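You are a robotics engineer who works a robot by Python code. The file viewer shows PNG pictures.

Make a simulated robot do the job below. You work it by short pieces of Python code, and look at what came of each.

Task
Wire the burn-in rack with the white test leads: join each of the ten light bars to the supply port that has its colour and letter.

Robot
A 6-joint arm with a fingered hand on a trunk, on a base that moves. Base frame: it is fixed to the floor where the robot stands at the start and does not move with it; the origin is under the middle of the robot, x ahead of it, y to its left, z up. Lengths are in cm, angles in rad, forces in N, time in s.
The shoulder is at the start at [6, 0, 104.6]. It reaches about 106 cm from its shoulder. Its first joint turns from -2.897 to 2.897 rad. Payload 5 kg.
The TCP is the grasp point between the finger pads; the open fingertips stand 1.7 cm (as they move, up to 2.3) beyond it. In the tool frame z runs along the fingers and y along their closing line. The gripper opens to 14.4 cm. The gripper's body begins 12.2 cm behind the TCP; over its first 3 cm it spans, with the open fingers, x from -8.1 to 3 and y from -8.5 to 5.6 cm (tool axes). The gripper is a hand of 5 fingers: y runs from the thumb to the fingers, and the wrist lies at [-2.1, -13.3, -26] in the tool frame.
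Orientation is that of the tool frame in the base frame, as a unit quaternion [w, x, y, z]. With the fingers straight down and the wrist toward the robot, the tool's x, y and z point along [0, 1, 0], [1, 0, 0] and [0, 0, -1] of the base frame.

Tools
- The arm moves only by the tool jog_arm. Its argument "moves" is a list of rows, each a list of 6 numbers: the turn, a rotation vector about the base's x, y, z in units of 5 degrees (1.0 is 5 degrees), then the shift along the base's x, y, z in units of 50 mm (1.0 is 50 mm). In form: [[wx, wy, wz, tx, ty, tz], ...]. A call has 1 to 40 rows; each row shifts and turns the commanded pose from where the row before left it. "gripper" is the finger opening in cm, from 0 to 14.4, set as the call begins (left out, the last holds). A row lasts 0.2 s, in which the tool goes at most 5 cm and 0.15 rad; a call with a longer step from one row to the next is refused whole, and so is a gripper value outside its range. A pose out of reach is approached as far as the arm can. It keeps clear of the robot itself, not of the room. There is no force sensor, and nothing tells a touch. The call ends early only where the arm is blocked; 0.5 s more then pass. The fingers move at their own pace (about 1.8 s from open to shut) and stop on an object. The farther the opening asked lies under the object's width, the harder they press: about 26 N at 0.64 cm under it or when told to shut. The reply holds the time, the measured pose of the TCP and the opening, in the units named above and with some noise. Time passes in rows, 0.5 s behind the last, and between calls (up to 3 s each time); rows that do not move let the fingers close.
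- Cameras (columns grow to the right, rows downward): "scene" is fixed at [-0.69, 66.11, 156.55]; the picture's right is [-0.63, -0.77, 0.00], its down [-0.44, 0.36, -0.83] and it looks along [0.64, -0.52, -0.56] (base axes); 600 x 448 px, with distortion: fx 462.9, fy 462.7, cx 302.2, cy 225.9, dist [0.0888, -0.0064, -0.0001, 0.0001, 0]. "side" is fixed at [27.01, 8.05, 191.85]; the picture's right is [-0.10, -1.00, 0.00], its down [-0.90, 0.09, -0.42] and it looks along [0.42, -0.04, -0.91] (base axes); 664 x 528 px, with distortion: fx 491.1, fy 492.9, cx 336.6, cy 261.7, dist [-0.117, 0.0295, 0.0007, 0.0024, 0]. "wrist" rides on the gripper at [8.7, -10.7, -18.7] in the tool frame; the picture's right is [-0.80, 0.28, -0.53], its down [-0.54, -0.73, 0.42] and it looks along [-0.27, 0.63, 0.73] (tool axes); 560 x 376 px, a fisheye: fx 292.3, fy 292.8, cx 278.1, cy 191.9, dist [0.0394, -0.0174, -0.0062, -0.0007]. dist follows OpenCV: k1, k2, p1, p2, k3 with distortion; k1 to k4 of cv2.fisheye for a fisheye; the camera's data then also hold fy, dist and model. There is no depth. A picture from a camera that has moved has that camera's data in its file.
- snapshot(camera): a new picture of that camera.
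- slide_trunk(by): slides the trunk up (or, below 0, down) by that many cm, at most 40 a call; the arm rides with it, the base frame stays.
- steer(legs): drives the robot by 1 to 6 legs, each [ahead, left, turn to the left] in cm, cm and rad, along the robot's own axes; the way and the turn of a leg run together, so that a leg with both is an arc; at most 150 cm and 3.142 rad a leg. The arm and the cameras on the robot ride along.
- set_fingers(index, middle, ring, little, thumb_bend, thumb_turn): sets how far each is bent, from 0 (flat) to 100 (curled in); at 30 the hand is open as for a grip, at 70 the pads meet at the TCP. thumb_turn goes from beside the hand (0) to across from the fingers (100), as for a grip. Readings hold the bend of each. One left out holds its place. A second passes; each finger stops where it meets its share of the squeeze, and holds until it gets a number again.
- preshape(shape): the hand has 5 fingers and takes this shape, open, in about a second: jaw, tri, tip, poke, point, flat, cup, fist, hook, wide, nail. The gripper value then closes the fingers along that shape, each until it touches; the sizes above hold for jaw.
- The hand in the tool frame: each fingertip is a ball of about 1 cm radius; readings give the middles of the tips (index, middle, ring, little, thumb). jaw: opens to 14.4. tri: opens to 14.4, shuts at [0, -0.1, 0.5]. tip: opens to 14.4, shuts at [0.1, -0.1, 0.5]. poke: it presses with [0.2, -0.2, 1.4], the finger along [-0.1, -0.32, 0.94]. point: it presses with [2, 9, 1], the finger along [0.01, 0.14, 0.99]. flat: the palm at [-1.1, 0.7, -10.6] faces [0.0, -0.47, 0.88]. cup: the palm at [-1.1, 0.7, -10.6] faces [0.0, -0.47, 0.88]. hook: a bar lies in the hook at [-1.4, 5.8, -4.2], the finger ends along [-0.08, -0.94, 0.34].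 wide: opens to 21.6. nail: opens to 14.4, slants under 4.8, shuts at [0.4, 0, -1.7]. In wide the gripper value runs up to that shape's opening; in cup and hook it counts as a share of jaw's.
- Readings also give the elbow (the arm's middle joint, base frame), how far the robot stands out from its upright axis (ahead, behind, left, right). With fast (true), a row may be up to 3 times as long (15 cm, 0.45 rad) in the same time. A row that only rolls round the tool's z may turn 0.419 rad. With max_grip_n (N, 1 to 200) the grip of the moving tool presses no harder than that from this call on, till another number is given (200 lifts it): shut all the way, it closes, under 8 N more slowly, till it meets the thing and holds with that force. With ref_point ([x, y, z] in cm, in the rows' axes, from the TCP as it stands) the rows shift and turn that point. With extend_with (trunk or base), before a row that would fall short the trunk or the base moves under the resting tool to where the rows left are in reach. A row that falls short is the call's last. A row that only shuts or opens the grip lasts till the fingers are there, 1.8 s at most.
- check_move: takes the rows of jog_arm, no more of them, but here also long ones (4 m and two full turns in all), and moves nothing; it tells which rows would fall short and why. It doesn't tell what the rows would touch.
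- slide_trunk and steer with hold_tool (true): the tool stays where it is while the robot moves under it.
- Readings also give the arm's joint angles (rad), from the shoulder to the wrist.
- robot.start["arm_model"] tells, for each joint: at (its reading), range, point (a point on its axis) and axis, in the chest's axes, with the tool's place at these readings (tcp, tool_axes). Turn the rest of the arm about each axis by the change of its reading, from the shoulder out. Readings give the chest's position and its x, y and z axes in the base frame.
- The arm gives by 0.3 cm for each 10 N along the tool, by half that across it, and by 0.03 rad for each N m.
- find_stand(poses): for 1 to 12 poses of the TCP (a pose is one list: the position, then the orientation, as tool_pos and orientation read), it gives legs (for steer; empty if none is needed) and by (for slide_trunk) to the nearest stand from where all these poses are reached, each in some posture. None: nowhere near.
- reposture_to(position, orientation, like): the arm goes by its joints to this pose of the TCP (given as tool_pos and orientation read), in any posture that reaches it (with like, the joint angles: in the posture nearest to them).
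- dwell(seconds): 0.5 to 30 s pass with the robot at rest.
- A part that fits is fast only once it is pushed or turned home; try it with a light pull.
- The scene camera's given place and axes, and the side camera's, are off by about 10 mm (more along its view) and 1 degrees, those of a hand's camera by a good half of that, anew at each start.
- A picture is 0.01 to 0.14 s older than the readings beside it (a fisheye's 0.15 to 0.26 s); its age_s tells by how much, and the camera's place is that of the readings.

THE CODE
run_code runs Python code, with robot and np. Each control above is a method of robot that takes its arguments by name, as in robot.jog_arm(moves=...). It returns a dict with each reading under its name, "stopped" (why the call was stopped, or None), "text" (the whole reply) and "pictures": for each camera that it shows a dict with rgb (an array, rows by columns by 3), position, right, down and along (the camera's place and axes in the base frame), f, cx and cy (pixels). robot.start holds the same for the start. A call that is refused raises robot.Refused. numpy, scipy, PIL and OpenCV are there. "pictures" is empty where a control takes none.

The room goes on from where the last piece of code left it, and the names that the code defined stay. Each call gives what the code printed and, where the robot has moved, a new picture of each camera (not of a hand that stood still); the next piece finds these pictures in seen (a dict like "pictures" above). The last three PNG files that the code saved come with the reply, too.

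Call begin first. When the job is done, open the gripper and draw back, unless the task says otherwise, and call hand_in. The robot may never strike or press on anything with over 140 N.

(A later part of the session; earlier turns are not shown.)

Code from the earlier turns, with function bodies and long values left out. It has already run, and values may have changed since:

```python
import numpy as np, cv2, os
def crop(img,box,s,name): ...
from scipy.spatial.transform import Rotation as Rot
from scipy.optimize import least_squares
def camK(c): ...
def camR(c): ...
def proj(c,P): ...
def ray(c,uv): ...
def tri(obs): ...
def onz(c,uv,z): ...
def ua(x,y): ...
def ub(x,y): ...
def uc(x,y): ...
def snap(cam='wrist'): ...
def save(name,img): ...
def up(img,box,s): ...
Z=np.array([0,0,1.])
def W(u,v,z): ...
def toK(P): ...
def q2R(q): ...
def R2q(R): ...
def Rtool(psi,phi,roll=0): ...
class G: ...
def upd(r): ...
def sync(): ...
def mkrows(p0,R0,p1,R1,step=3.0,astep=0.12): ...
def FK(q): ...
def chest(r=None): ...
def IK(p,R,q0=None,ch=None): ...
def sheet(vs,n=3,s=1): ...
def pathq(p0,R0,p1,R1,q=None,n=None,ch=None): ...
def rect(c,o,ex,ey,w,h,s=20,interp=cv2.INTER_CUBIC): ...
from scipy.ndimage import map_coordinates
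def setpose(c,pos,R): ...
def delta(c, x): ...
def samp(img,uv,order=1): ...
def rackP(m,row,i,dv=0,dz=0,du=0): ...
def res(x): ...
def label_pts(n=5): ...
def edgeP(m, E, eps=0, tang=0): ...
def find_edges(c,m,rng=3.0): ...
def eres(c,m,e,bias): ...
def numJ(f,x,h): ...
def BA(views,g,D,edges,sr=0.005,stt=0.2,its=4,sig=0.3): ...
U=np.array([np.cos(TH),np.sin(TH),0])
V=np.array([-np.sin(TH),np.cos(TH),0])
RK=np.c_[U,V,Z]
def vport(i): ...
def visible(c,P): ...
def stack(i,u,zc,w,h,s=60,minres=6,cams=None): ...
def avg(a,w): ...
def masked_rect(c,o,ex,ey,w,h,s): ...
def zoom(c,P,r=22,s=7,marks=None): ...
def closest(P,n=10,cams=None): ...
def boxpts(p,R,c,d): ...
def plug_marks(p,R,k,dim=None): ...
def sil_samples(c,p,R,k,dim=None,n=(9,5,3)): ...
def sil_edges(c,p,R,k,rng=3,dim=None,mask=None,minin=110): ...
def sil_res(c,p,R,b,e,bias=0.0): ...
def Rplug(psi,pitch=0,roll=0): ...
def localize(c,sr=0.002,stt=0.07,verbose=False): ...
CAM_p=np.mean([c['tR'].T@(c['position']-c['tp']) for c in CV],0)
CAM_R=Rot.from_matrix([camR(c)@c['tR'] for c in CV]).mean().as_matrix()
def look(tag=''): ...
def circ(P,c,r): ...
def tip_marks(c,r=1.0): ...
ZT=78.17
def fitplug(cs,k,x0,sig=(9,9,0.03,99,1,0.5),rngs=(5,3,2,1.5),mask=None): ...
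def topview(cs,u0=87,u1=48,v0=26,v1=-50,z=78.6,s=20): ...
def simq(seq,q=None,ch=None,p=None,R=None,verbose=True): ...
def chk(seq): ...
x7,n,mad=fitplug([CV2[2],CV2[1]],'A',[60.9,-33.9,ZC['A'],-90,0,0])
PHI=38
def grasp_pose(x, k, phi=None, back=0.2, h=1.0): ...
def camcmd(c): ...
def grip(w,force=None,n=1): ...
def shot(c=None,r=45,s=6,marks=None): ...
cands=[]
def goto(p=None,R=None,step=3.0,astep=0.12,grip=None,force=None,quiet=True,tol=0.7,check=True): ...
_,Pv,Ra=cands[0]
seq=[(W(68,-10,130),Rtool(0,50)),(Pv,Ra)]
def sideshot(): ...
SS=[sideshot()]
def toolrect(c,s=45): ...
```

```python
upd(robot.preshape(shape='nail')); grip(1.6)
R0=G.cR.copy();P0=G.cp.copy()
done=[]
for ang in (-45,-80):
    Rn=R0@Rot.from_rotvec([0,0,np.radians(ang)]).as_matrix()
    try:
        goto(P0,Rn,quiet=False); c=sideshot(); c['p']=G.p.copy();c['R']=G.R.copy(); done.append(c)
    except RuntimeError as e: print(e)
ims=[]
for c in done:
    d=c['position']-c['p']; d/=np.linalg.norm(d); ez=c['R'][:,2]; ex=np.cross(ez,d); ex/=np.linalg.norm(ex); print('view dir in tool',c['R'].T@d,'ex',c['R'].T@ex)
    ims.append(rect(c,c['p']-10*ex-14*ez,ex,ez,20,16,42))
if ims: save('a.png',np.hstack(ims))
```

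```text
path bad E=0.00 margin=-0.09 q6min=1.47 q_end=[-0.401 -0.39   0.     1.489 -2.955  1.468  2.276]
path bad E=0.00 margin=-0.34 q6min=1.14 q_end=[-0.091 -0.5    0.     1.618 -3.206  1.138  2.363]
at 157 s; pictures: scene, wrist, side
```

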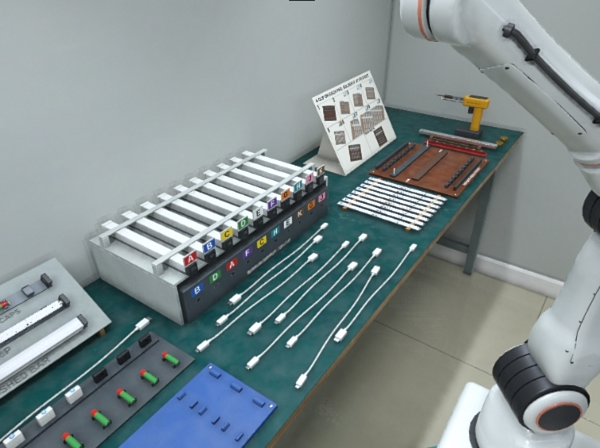

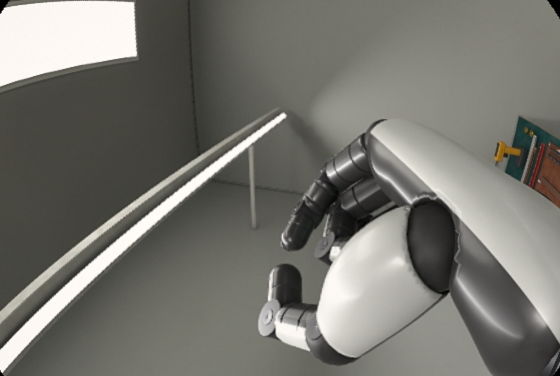

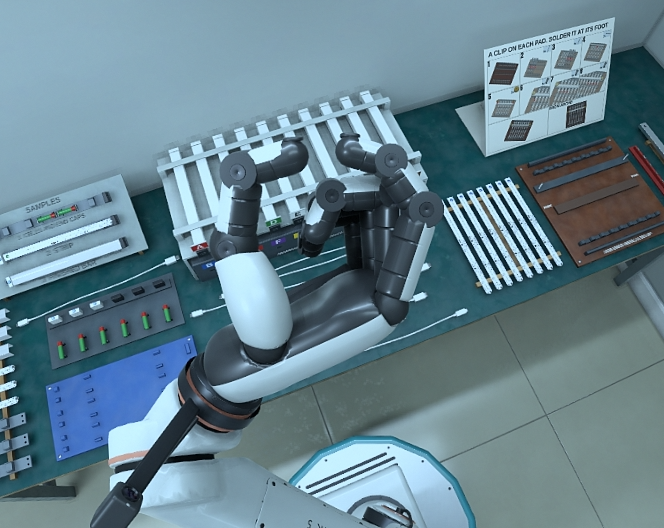

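```python
goto(W(68,-10,130),Rtool(0,50)); goto(W(64,-30,100),Rtool(0,25),grip=2.8); 
NM=np.array([0.33,-0.07,-1.72])
def grasp_pose(x,k,phi=None,back=0.2,h=1.0):
    R=Rtool(x[3],PHI if phi is None else phi); a=Rplug(x[3])[:,0]
    mid=W(x[0],x[1],ZT+h)-back*a
    return mid-R@NM,R
goto(W(62,-32,92),Rtool(-45,15)); c=look()
x7,n,mad=fitplug([localize(c)],'A',x7); print(x7,n,mad)
ims=[]
for phi in (0,15,28):
    P,R=grasp_pose(x7,'A',phi,h=4); goto(P,R)
    out=[]
    for h in (1.8,1.5,1.3,1.1,0.9):
        P,R=grasp_pose(x7,'A',phi,h=h); goto(P,R,step=1); out.append(round(h+(G.p-G.cp)[2],2))
        if h==1.1: ims.append(shot())
    print(phi,out,np.array(G.last['fingertips']).ravel())
    goto(G.cp+3*Z)
save('a.png',sheet(ims,3))
```

```text
[ 60.94  -33.967  78.662 -82.171   0.27   -0.102] 20 0.7731711682777146
gw 2.73 tips [ 0.25  2.56 -1.63  0.33 -2.43 -1.78] read-cmd [ 0.176  0.125 -0.02 ]
0 [np.float64(1.83), np.float64(1.6), np.float64(1.28), np.float64(1.08), np.float64(0.99)] [ 0.27  2.47 -1.64 -1.2  -0.53 -6.75 -3.51 -0.98 -7.75 -5.13 -1.24 -8.82  0.33 -2.43 -1.78]
gw 2.77 tips [ 0.28  2.46 -1.5   0.33 -2.43 -1.78] read-cmd [0.166 0.036 0.067]
15 [np.float64(1.83), np.float64(1.55), np.float64(1.44), np.float64(1.17), np.float64(1.06)] [ 0.29  2.39 -1.63 -1.2  -0.53 -6.75 -3.51 -0.98 -7.75 -5.13 -1.24 -8.82  0.33 -2.43 -1.78]
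gw 2.91 tips [ 0.29  2.39 -1.63  0.33 -2.43 -1.78] read-cmd [ 0.249 -0.112  0.104]
28 [np.float64(1.76), np.float64(1.54), np.float64(1.41), np.float64(1.2), np.float64(0.95)] [ 0.29  2.39 -1.63 -1.19 -0.55 -6.82 -3.51 -0.98 -7.75 -5.13 -1.24 -8.82  0.33 -2.43 -1.78]
at 181 s; pictures: scene, wrist, side, a.png
```

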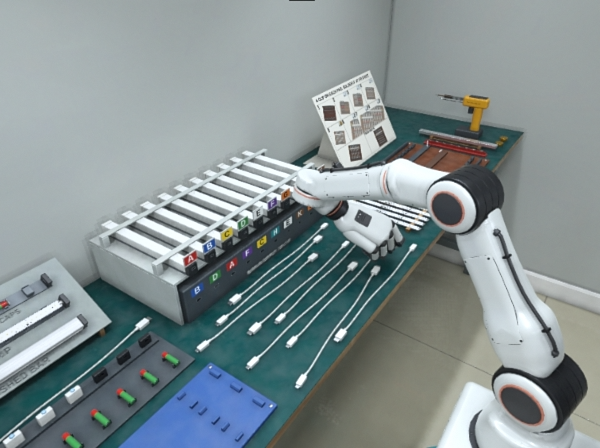

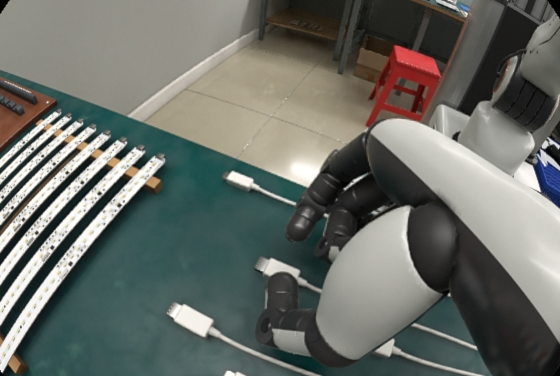

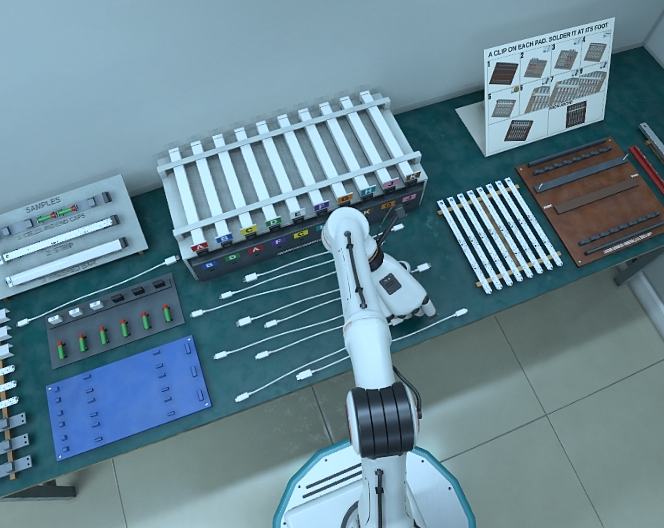

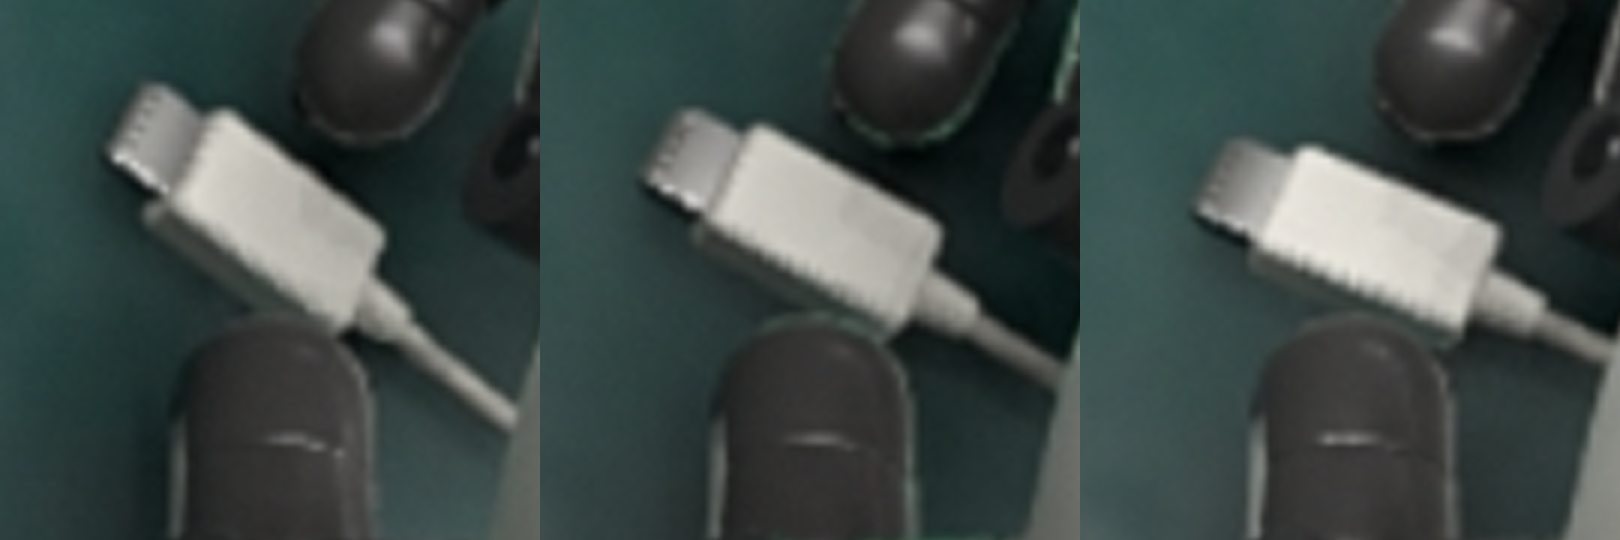

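```python
PHI=28
x7=np.array([60.9,-33.97,78.67,-90,0,0])
P,R=grasp_pose(x7,'A',h=3); goto(P,R); P,R=grasp_pose(x7,'A',h=1.3); goto(P,R,step=1)
c=look(); cc=camcmd(c); ims=[shot(c,marks=plug_marks(W(*x7[:3]),Rplug(*x7[3:6]),'A'))]
P,R=grasp_pose(x7,'A',h=0.85); goto(P,R,step=1); ims.append(shot())
grip(0,5,3); ims.append(shot())
goto(G.cp+0.8*Z,step=0.4); ims.append(shot())
goto(G.cp+3.0*Z,step=0.8); ims.append(shot())
upd(robot.dwell(seconds=5)); ims.append(shot())
save('a.png',sheet(ims,3))
```

```text
gw 2.92 tips [ 0.29  2.39 -1.63  0.33 -2.43 -1.78] read-cmd [ 0.071 -0.014  0.024]
gw 2.92 tips [ 0.29  2.39 -1.63  0.33 -2.43 -1.78] read-cmd [0.067 0.09  0.224]
gw 1.06 tips [ 0.35  1.43 -1.6   0.31 -1.75 -1.78] read-cmd [0.171 0.052 0.114]
gw 1.05 tips [ 0.48  1.52 -1.51  0.31 -1.75 -1.78] read-cmd [ 0.165  0.147 -0.096]
gw 1.0 tips [ 0.48  1.52 -1.51  0.3  -1.76 -1.77] read-cmd [ 0.024 -0.033  0.074]
gw 1.0 tips [ 0.48  1.52 -1.51  0.3  -1.76 -1.77] read-cmd [ 0.015 -0.03   0.074]
at 193 s; pictures: scene, wrist, side, a.png
```

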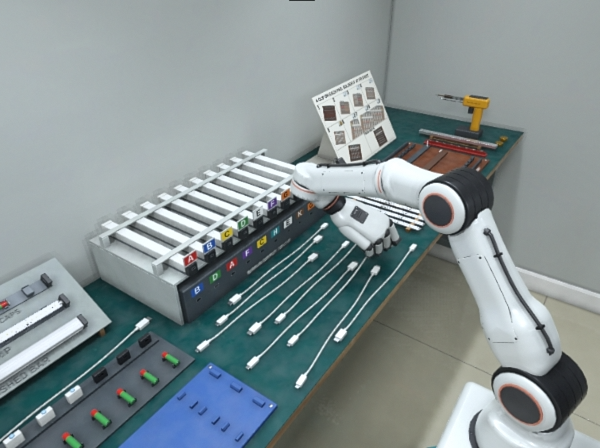

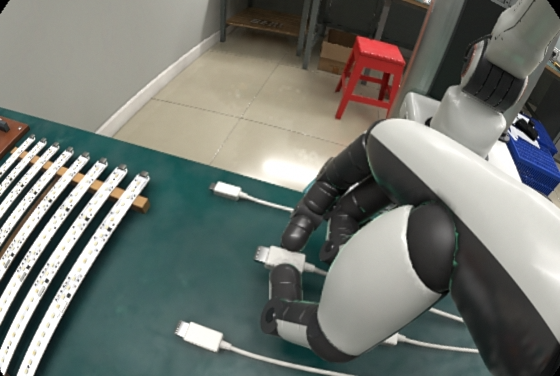

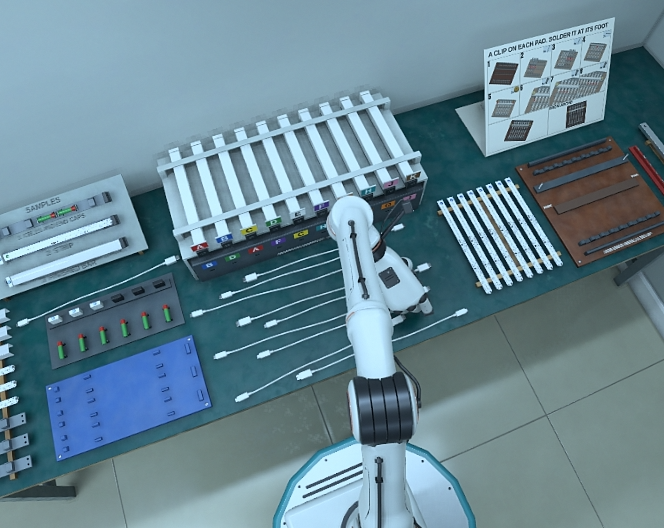

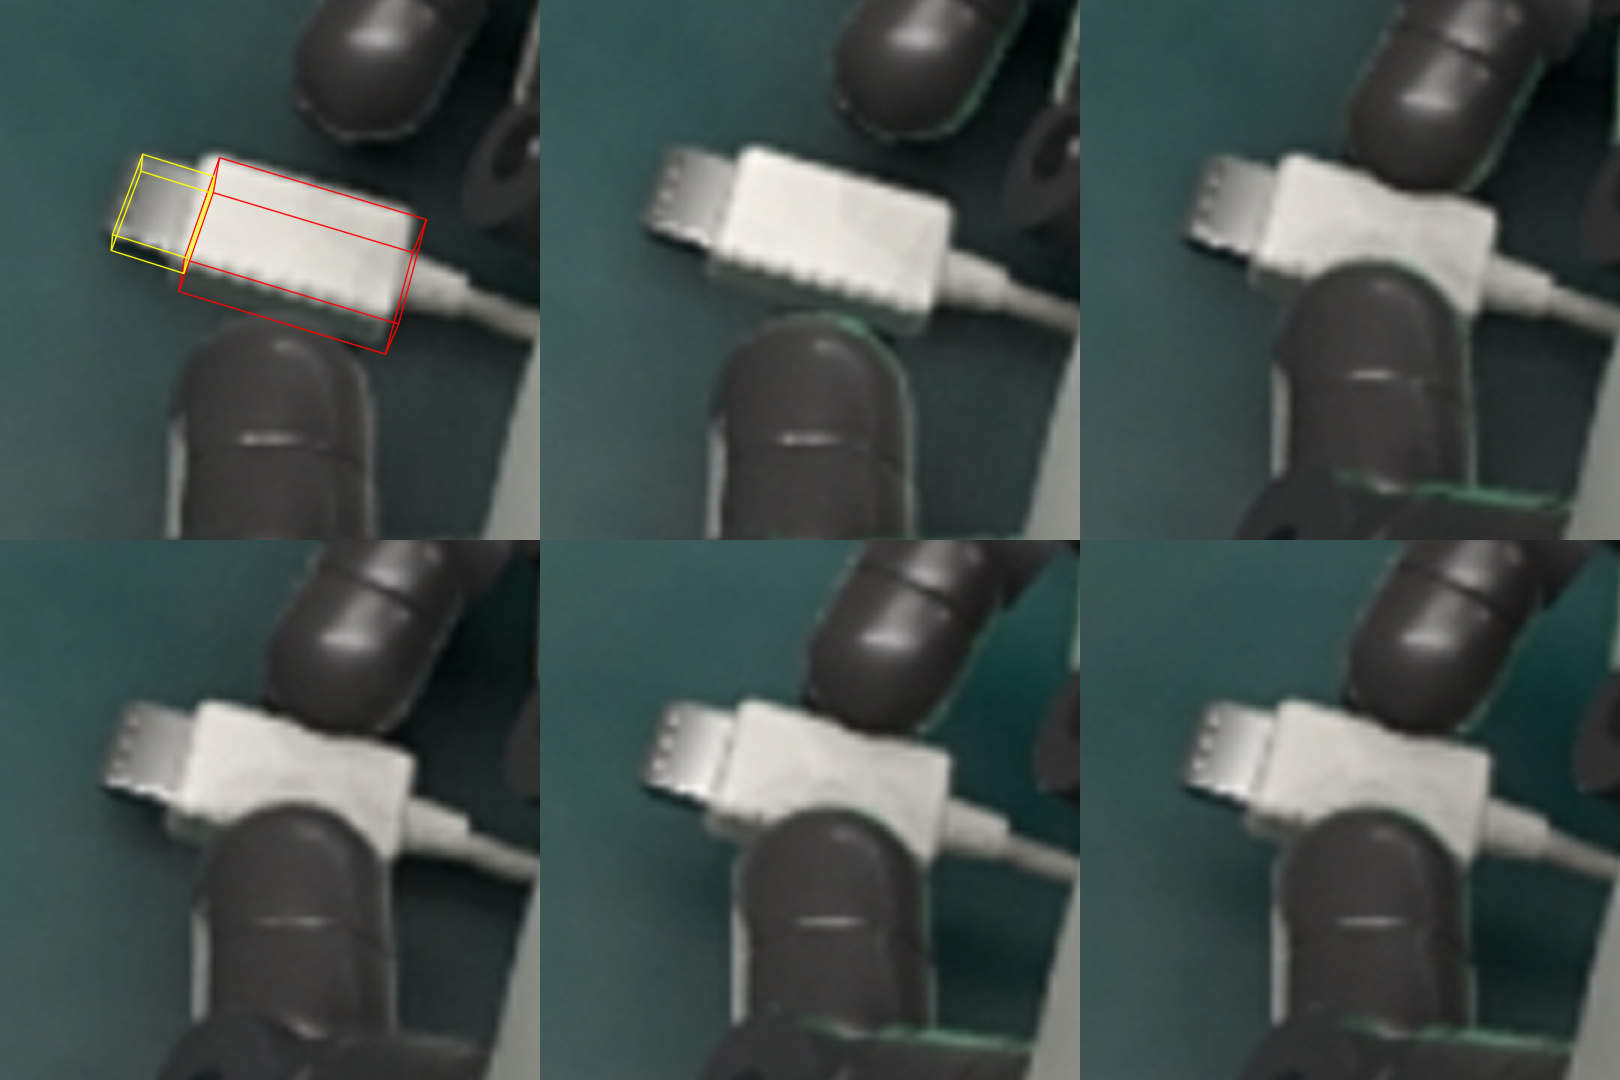

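```python
goto(G.cp-3.2*Z,step=0.8); ims=[shot()]
for f in (9,14,20):
    grip(0,f,3); ims.append(shot())
upd(robot.dwell(seconds=5)); ims.append(shot())
goto(G.cp+2*Z,step=0.8); ims.append(shot())
save('a.png',sheet(ims,3))
```

```text
gw 1.01 tips [ 0.48  1.52 -1.51  0.3  -1.76 -1.77] read-cmd [0.141 0.019 0.134]
gw 1.02 tips [ 0.5   1.5  -1.6   0.28 -1.87 -1.81] read-cmd [ 0.165 -0.008  0.124]
gw 1.0 tips [ 0.5   1.44 -1.58  0.28 -1.87 -1.81] read-cmd [ 0.165 -0.008  0.124]
gw 0.85 tips [ 0.5   1.44 -1.58  0.33 -1.68 -1.82] read-cmd [ 0.165 -0.008  0.124]
gw 0.85 tips [ 0.5   1.44 -1.58  0.33 -1.68 -1.82] read-cmd [ 0.165 -0.008  0.124]
gw 0.85 tips [ 0.53  1.47 -1.51  0.33 -1.68 -1.82] read-cmd [0.074 0.078 0.154]
at 203 s; pictures: scene, wrist, side, a.png
```

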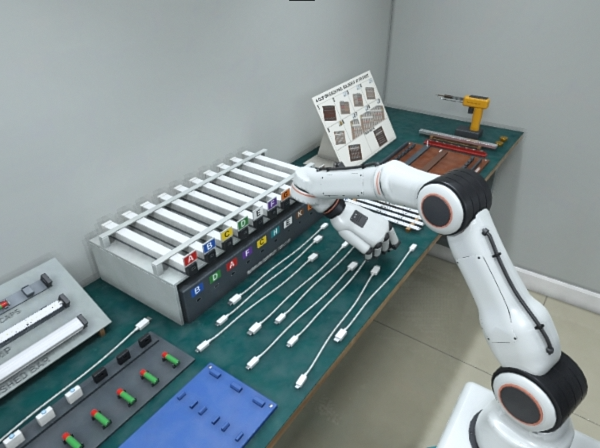

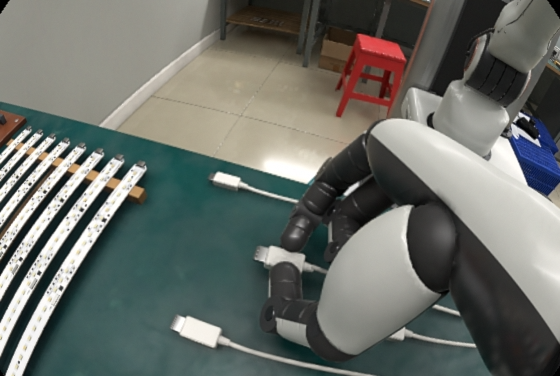

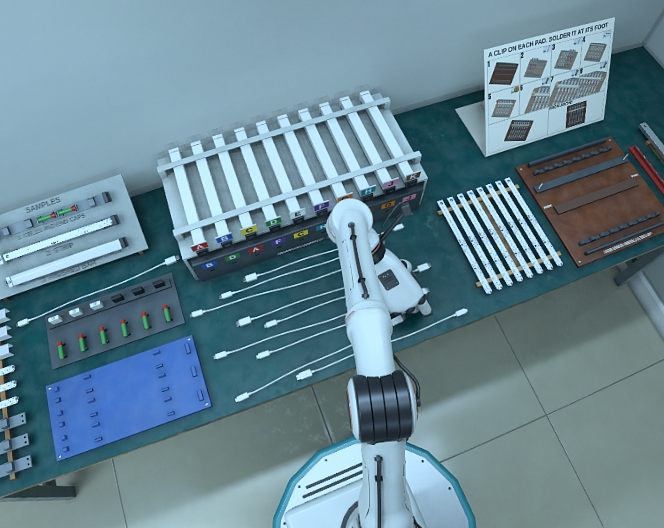

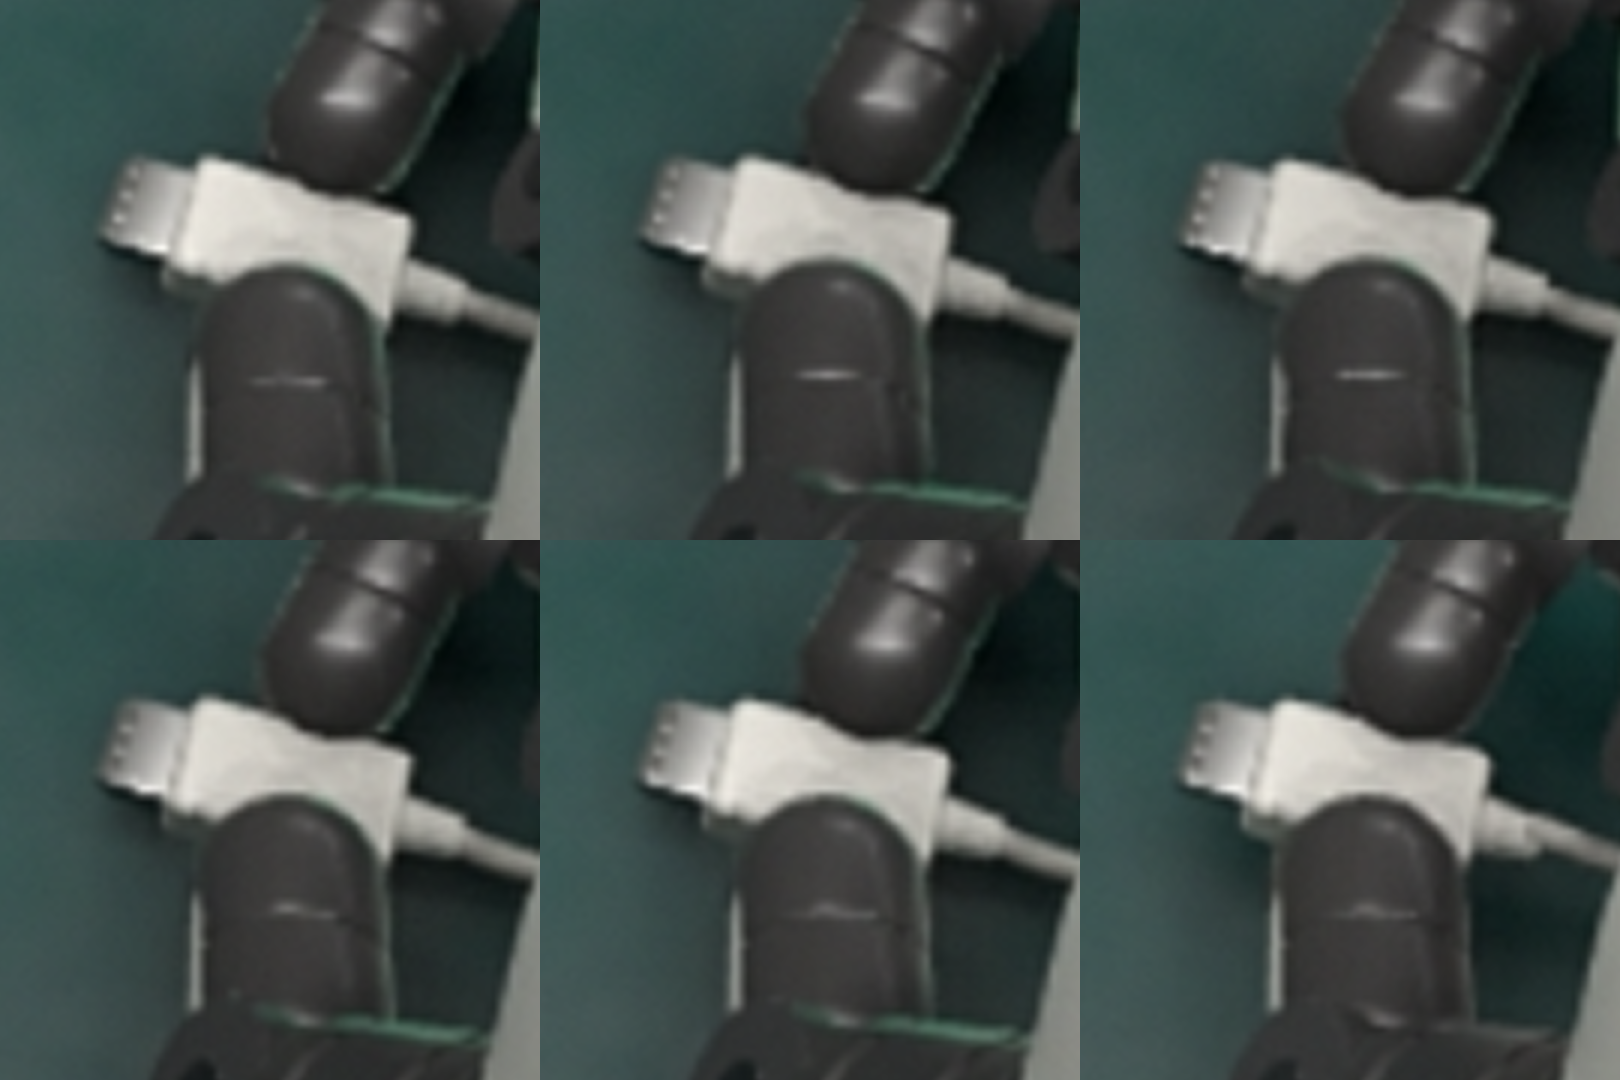

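```python
TOP={'A':np.array([2.72,1.52,0.44, 2.3,1.17,0.22]),'C':np.array([2.52,1.17,0.40, 1.95,0.8,0.13])}
# body top: length,width,height ; shell: tip x,width,height
def top_model(k,T=None):
    L,Wd,H,tx,sw,sh=TOP[k] if T is None else T
    P=[];Tn=[];N=[];kind=[]
    for t in np.linspace(-1,1,11)*(L/2-0.25):
        for sg in (1,-1): P.append((t,sg*Wd/2,H));Tn.append((1,0,0));N.append((0,sg,0));kind.append(0)
    for t in np.linspace(-1,1,6)*(Wd/2-0.2):
        for sg in (1,-1): P.append((sg*L/2,t,H));Tn.append((0,1,0));N.append((sg,0,0));kind.append(1 if sg>0 else 2)
    for t in np.linspace(L/2+0.3,tx-0.2,3):
        for sg in (1,-1): P.append((t,sg*sw/2,sh));Tn.append((1,0,0));N.append((0,sg,0));kind.append(3)
    for t in np.linspace(-1,1,4)*(sw/2-0.2): P.append((tx,t,sh));Tn.append((0,1,0));N.append((1,0,0));kind.append(4)
    return np.array(P),np.array(Tn,float),np.array(N,float),np.array(kind)
def finger_mask(c,uv,marg=1.5):
    bad=np.zeros(len(uv),bool)
    if 'Tp' not in c or 'tips' not in c: return bad
    for i,r,back in ((0,0.92,np.array([0,2.5,-0.4])),(4,1.05,np.array([0,-3.4,-0.9]))):
        for t in np.linspace(0,1,6):
            P=c['Tp']+c['TR']@(c['tips'][i]+t*back); rr=r*c['f']/np.linalg.norm(P-c['position'])
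            bad|=np.linalg.norm(uv-proj(c,P)[0],axis=1)<rr+marg
    return bad
def top_edges(c,x,k,rng,shell=True):
    P,Tn,N,kind=top_model(k); R=Rplug(*x[3:6]); Pw=W(*x[:3])+P@R.T
    uv=proj(c,Pw); t=proj(c,Pw+0.05*Tn@R.T)-uv; t/=np.linalg.norm(t,axis=1,keepdims=True); nn=np.c_[t[:,1],-t[:,0]]
    nn*=np.sign(((proj(c,Pw+0.05*N@R.T)-uv)*nn).sum(1))[:,None]
    ss=np.arange(-rng-2.5,rng+2.51,0.25)
    f=(sum(samp(c['rgb'],uv[:,None]+ss[None,:,None]*nn[:,None]+a*t[:,None]) for a in (-1,-0.33,0.33,1))/4).min(2)
    ctr=np.median(samp(c['rgb'],proj(c,W(*x[:3])+np.array([[a,b,TOP[k][2]] for a in (-0.8,0,0.8) for b in (-0.25,0,0.25)])@R.T)).min(1))
    bad=finger_mask(c,uv); out=[]; gs=ss[2:-2]
    for a in range(len(P)):
        if bad[a] or (kind[a]>=3 and not shell): continue
        gq=f[a,:-4]-f[a,4:]; ins=f[a,np.clip(np.arange(len(gq))-3,0,None)]
        ok=np.abs(gs)<=rng
        if kind[a]<3: ok&=ins>0.8*ctr
        sc=np.where(ok,gq*np.exp(-0.5*(gs/(1.2*rng))**2),-1); i=np.argmax(sc)
        if gq[i]<(14 if kind[a]<3 else 16) or sc[i]<0 or abs(gs[i])>=rng or gq[i]<max(gq[max(i-1,0)],gq[min(i+1,len(gq)-1)])-2: continue
        lo,hi=max(i-4,0),min(i+5,len(gq)); ww=np.maximum(gq[lo:hi]-0.5*gq[i],0); s0=(ww*gs[lo:hi]).sum()/ww.sum()
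        out.append((a,*(uv[a]+s0*nn[a]),*nn[a],min(1,gq[i]/50)*(1 if kind[a]<3 else 0.5)))
    return np.array(out).reshape(-1,6)
def top_res(c,x,k,e,T=None):
    P=top_model(k,T)[0][e[:,0].astype(int)]
    return ((proj(c,W(*x[:3])+P@Rplug(*x[3:6]).T)-e[:,1:3])*e[:,3:5]).sum(1)
def coarse(c,x,k,du=0.6,dpsi=(0,)):
    L,Wd,H=TOP[k][:3]; best=(-1e9,x)
    ins=np.array([(a,b,H) for a in np.linspace(-1,1,9)*(L/2-0.1) for b in (-Wd/2+0.1,Wd/2-0.1)]+[(a,b,H) for a in (-L/2+0.1,L/2-0.1) for b in np.linspace(-1,1,5)*(Wd/2-0.2)])
    outs=np.array([(a,b,H) for a in np.linspace(-1,1,9)*(L/2-0.1) for b in (-Wd/2-0.15,Wd/2+0.15)]+[(a,b,H) for a in (-L/2-0.15,L/2+0.15) for b in np.linspace(-1,1,5)*(Wd/2-0.2)])
    gr=np.arange(-du,du+1e-6,0.08); A,B=np.meshgrid(gr,gr); off=np.outer(A.ravel(),U)+np.outer(B.ravel(),V); img=c['rgb'].min(2).astype(np.float32)
    def S(P): uv=proj(c,P.reshape(-1,3)); return map_coordinates(img,[uv[:,1],uv[:,0]],order=1,mode='nearest').reshape(P.shape[:2])
    for dp in dpsi:
        R=Rplug(x[3]+dp,x[4],x[5]); p=W(*x[:3])+off[:,None]
        a=S(p+ins@R.T); b=S(p+outs@R.T); sc=(np.clip(a-b,-30,70)+0.3*np.minimum(a,190)).mean(1); i=np.argmax(sc)
        if sc[i]>best[0]: y=np.array(x,float); y[0]+=A.ravel()[i]; y[1]+=B.ravel()[i]; y[3]+=dp; best=(sc[i],y)
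    return best[1]
def fit_top(cs,k,x0,sig=(9,9,0.02,99,1,0.5),rngs=(2.5,1.8,1.3),prior=None,shell=True):
    x=np.array(x0,float); xp=x.copy() if prior is None else np.array(prior,float); sig=np.array(sig,float)
    for rng in rngs:
        E=[top_edges(c,x,k,rng,shell) for c in cs]
        if sum(len(e) for e in E)<6: return x,0,9
        w0=np.concatenate([e[:,5] for e in E])
        f=lambda x:np.concatenate([top_res(c,x,k,e) for c,e in zip(cs,E) if len(e)])
        for it in range(4):
            r0,J=numJ(f,x,np.full(6,1e-4)); w=w0/(1+(r0/max(0.3,rng/5))**2)/0.3**2
            x=x-np.linalg.solve(J.T@(J*w[:,None])+np.diag(1/sig**2),J.T@(w*r0)+(x-xp)/sig**2)
    G.E=E
    return x,len(r0),round(1.48*np.median(np.abs(r0)),2)
def top_marks(x,k):
    L,Wd,H,tx,sw,sh=TOP[k]; R=Rplug(*x[3:6]); p=W(*x[:3])
    b=np.array([(L/2,Wd/2,H),(L/2,-Wd/2,H),(-L/2,-Wd/2,H),(-L/2,Wd/2,H)]); s=np.array([(L/2,sw/2,sh),(tx,sw/2,sh),(tx,-sw/2,sh),(L/2,-sw/2,sh)])
    return [(p+b[[0,1,1,2,2,3,3,0]]@R.T,(255,0,0)),(p+s[[0,1,1,2,2,3]]@R.T,(255,255,0))]
for k,x in (('A',[80.725,3.232,78.666,89.76,0,0]),('C',[78.423,10.328,78.627,89.0,0,0])):
    x=np.array(x); cs=closest(W(*x[:3]),9)
    for it in range(3):
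        E=[top_edges(c,x,k,1.5) for c in cs]; w0=np.sqrt(np.concatenate([e[:,5] for e in E]))
        s=least_squares(lambda y:w0*np.concatenate([top_res(c,np.r_[x[:3],y[6],0,0],k,e,y[:6]) for c,e in zip(cs,E)]),np.r_[TOP[k],x[3]],loss='soft_l1',f_scale=0.2); TOP[k]=s.x[:6]; x[3]=s.x[6]
    print(k,s.x,np.median(np.abs(s.fun)),len(s.fun))
def handcam(c,phi=None):
    R=Rtool(0,PHI if phi is None else phi); d=setpose(c,R@CAM_p,CAM_R@R.T); d['Tp']=np.zeros(3);d['TR']=R; return d
mid=toK(Rtool(0,PHI)@NM); print('mid',mid)
ims=[]
for c in G.views[-12:]:
    hc=handcam(c); xp=np.r_[mid[0]+0.3,mid[1],mid[2]-0.52,0,0,0]
    x=coarse(hc,xp,'A'); x,n,mad=fit_top([hc],'A',x,sig=(9,9,0.02,99,3,2),prior=xp); xf,_,_=fit_top([hc],'A',x,sig=(9,9,9,99,30,30))
    print(c['id'],x,n,mad,'| free',xf); ims.append(zoom(hc,W(*x[:3]),32,7,top_marks(x,'A')))
save('a.png',sheet([ims[i] for i in (1,2,4,11)],4))
```

```text
A [ 2.749  1.6    0.374  2.238  1.229  0.1   89.946] 0.0968595471508944 367
C [ 2.533  1.27   0.302  1.928  0.88   0.038 90.242] 0.11913297488735791 386
mid [-0.516  0.07   1.674]
54 [-0.151  0.165  1.149 -0.525 -1.443  2.491] 40 0.24 | free [-0.152 -0.303  0.297  2.773  4.055 -1.123]
55 [-0.125  0.075  1.149  0.331 -0.201  1.952] 42 0.2 | free [-0.125 -0.285  0.5    2.819  4.467 -1.246]
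56 [-0.189  0.163  1.151  1.315  1.356  0.349] 26 0.33 | free [-0.188  0.071  0.985  3.967  6.289 -0.533]
57 [-0.176  0.239  1.15   1.766  0.964  1.182] 28 0.21 | free [-0.176  0.096  0.887  3.933  5.028 -0.221]
58 [-0.168  0.237  1.151 -0.057 -1.776  0.616] 25 0.22 | free [-0.154 -0.015  0.687  4.574  6.585 -0.653]
59 [-0.167  0.235  1.15   0.764 -0.47   0.855] 27 0.3 | free [-0.152 -0.001  0.715  4.278  5.879 -0.466]
60 [-0.138  0.246  1.152 -0.846 -0.581 -0.145] 27 0.15 | free [-0.145  0.06   0.816  3.705  7.816 -1.908]
61 [-0.142  0.212  1.151  1.215  0.906  1.344] 30 0.26 | free [-0.132 -0.018  0.728  4.086  6.195 -0.716]
62 [-0.148  0.23   1.151  1.834  0.229  0.689] 31 0.33 | free [-0.146  0.05   0.82   3.569  3.685 -1.354]
63 [-0.128  0.227  1.152  1.774  1.377  0.948] 30 0.26 | free [-0.127  0.104  0.924  3.081  3.889  0.231]
64 [-0.12   0.252  1.152  0.705  0.239  0.32 ] 27 0.28 | free [-0.131  0.081  0.833  3.291  5.288 -0.964]
65 [-0.118  0.25   1.152  0.38  -0.331  0.284] 25 0.26 | free [-0.136  0.278  1.202  5.669  9.778  1.087]
at 203 s; pictures: a.png
```

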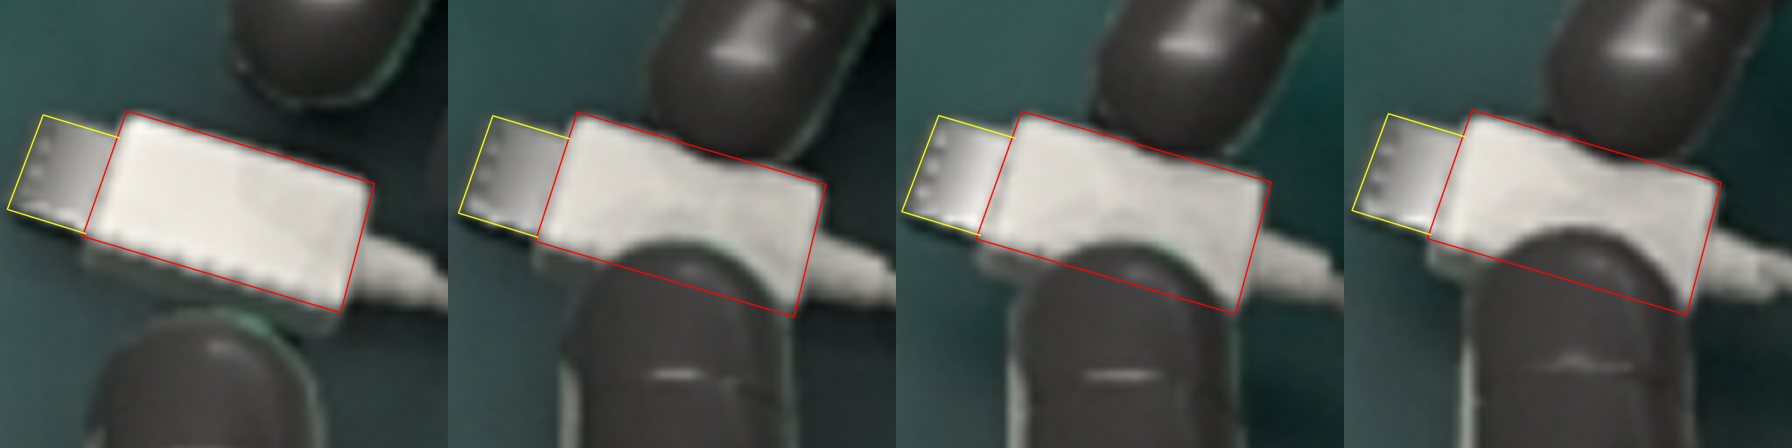

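```python
goto(G.cp+4*Z,step=1)
def mid_pose(u,v,z,psi,phi=None,roll=0):
    R=Rtool(psi,PHI if phi is None else phi,roll); return W(u,v,z)-R@NM,R
goto(*mid_pose(64,-39,85,-70),step=1.5,astep=0.08)
goto(*mid_pose(70,-41,85,-35),step=1.5,astep=0.08)
goto(*mid_pose(75,-40.7,84,0),step=1.5,astep=0.08)
ims=[]
for h in (1.6,1.2,1.0,0.85):
    goto(*mid_pose(75,-40.7,ZT+h,0),step=1); c=localize(look(),verbose=True)
    hc=handcam(c); xp=np.r_[mid[0]+0.3,mid[1],mid[2]-0.52,0,0,0]
    x=coarse(hc,xp,'A'); x,n,mad=fit_top([hc],'A',x,sig=(9,9,0.02,99,3,2),prior=xp)
    print(h,'true h',toK(c['Tp']+c['TR']@NM)[2]-ZT,x,n,mad,'plug z',toK(c['Tp']+c['TR']@hc['TR'].T@W(*x[:3]))[2]); ims.append(zoom(hc,W(*x[:3]),32,7,top_marks(x,'A')))
save('a.png',sheet(ims,4))
```

```text
loc n 16 mad 0.08 tcp [ 75.549 -40.738  78.087] -read [-0.051 -0.047  0.057] -cmd [ 0.033  0.032 -0.009]
1.6 true h 1.5900144310367494 [-0.133  0.295  1.151 -0.653 -0.712  2.119] 24 0.3 plug z 79.23737927976062
loc n 54 mad 0.11 tcp [ 75.546 -40.765  77.721] -read [-0.091  0.132  0.171] -cmd [0.03  0.005 0.024]
1.2 true h 1.225122354443485 [-0.134  0.298  1.151 -0.77  -0.942  2.322] 26 0.32 plug z 78.87093623715262
loc n 54 mad 0.1 tcp [ 75.502 -40.756  77.679] -read [-0.086  0.014  0.059] -cmd [-0.014  0.014  0.183]
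1.0 true h 1.1829383443977832 [-0.145  0.273  1.15   0.546  1.4    2.265] 27 0.39 plug z 78.82849307637606
loc n 54 mad 0.09 tcp [ 75.502 -40.723  77.666] -read [-0.097  0.009  0.066] -cmd [-0.014  0.047  0.319]
0.85 true h 1.1689387334826336 [-0.103  0.231  1.151  1.375 -0.337  1.343] 24 0.31 plug z 78.81587701520058
at 214 s; pictures: scene, wrist, side, a.png
```

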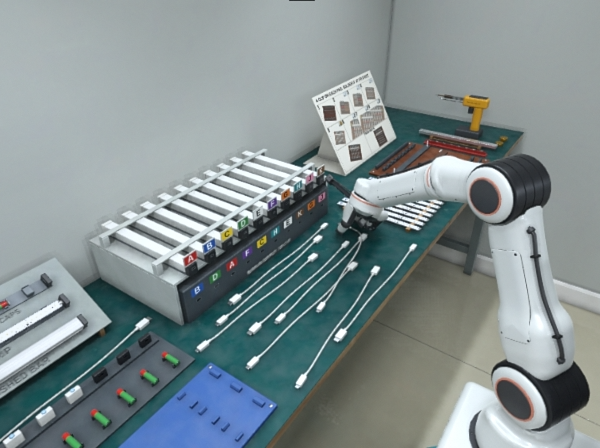

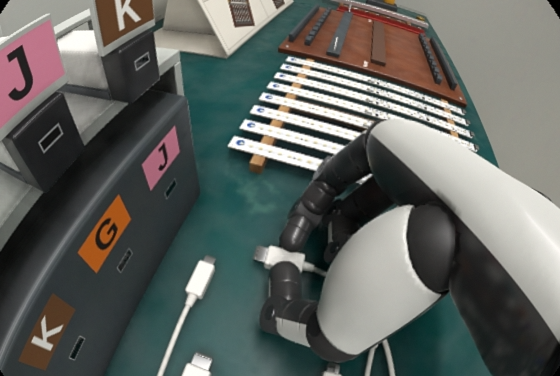

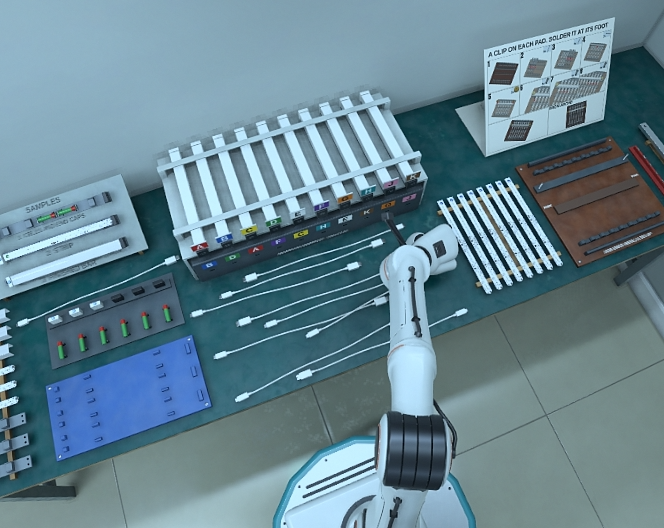

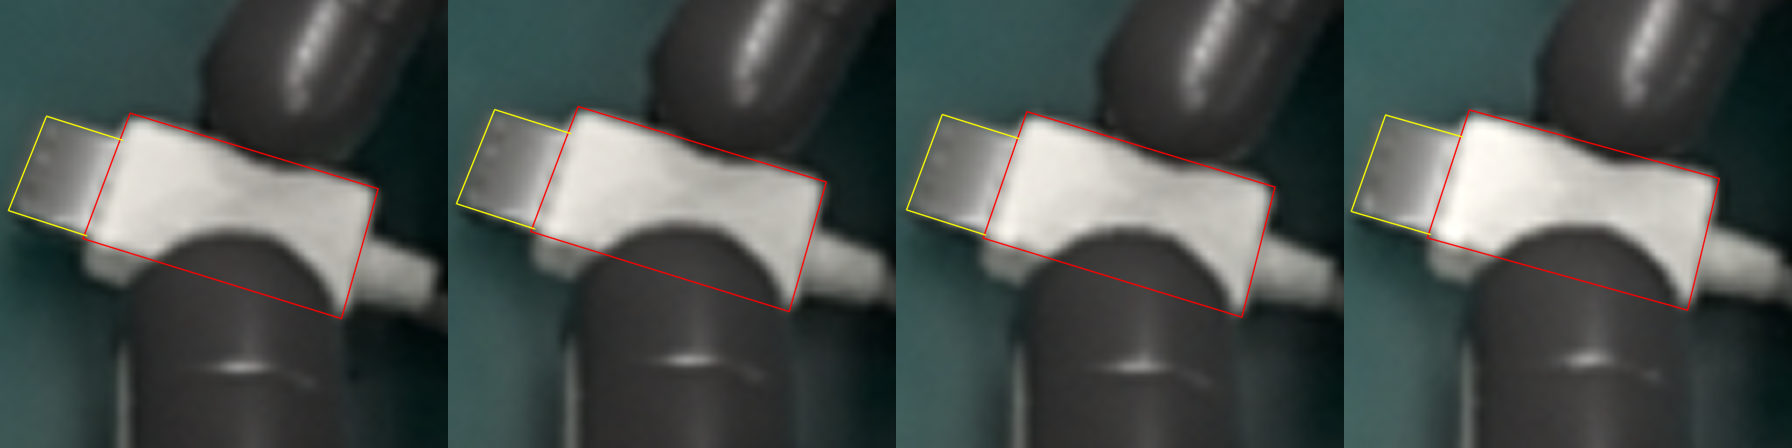

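```python
UF=84.0; ZP={'A':83.13,'C':92.34}; ZH={'A':0.98,'C':0.93}
def sock(k,i): return np.array([UF,vport(i),ZP[k]])
def sock_marks(k,i):
    s=sock(k,i); w,h={'A':(0.62,0.25),'C':(0.44,0.15)}[k]
    return [(np.array([W(s[0],s[1]+a*w,s[2]+b*h) for a,b in ((1,1),(-1,1),(-1,-1),(1,-1))])[[0,1,1,2,2,3,3,0]],(0,255,255))]
def inhand(c,k,x0=None,sigp=3):
    hc=handcam(c); xp=np.r_[mid[0]+0.35,0.15,ZH[k],0,0,0]
    x=coarse(hc,xp,k,dpsi=(-6,0,6)) if x0 is None else x0
    x,n,mad=fit_top([hc],k,x,sig=(9,9,0.02,99,sigp,1.5),prior=xp)
    R0=hc['TR']; pt=R0.T@W(*x[:3]); Rt=R0.T@Rplug(*x[3:6])
    return x,n,mad,pt,Rt
def ypr(R): e=Rot.from_matrix(RK.T@R).as_euler('ZYX',degrees=True); return np.array([e[0],-e[1],e[2]])
def measure(k,i,x0=None,s=7,r=40):
    c=localize(look()); x,n,mad,pt,Rt=inhand(c,k,x0)
    pw=c['Tp']+c['TR']@pt; Rw=c['TR']@Rt; tip=toK(pw+Rw[:,0]*TOP[k][3]); xw=np.r_[toK(pw),ypr(Rw)]
    print('loc',c['n'],round(c['mad'],2),'hand-cmd',toK(c['Tp']-G.cp).round(2),'| inhand',x.round(2),n,mad,'| tip-sock',(tip-sock(k,i)).round(2),'ypr',xw[3:].round(1),'gw',c['gw'])
    G.m=dict(c=c,x=x,pt=pt,Rt=Rt,tip=tip,xw=xw)
    return zoom(c,W(*tip),r,s,top_marks(xw,k)+sock_marks(k,i))
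goto(G.cp+4.5*Z,step=1)
ims=[measure('A',9)]
c=G.m['c']
def tip_to(k,i,du,dv=0,dz=0,step=0.5,**kw):
    goto(G.cp+RK@(sock(k,i)+np.array([du,dv,dz])-G.m['tip']),step=step,**kw)
tip_to('A',9,-2.0,step=1); ims.append(measure('A',9))
tip_to('A',9,-0.7); ims.append(measure('A',9))
save('a.png',sheet(ims,3))
save('b.png',np.hstack([rect(c,W(UF,vport(i)+1.2,83.13+0.8),-V,-Z,2.4,1.6,150) for i in (7,8,9)]))
```

```text
loc 80 0.12 hand-cmd [ 0.02 -0.   -0.01] | inhand [-0.17  0.29  0.98  0.5  -1.21 -0.5 ] 24 0.27 | tip-sock [-6.4   0.24 -0.36] ypr [ 0.8 -1.2 -0.7] gw 0.88
loc 60 0.14 hand-cmd [-0.02  0.01  0.04] | inhand [-0.15  0.34  0.98 -1.56 -0.77 -0.39] 24 0.43 | tip-sock [-2.02 -0.01  0.06] ypr [-1.2 -0.9 -0.5] gw 0.87
loc 23 0.09 hand-cmd [ 0.02 -0.01  0.01] | inhand [-0.15  0.34  0.98 -2.51 -2.4  -0.47] 23 0.28 | tip-sock [-0.67 -0.06 -0.09] ypr [-2.1 -2.4 -0.7] gw 0.87
at 218 s; pictures: scene, wrist, side, a.png, b.png
```

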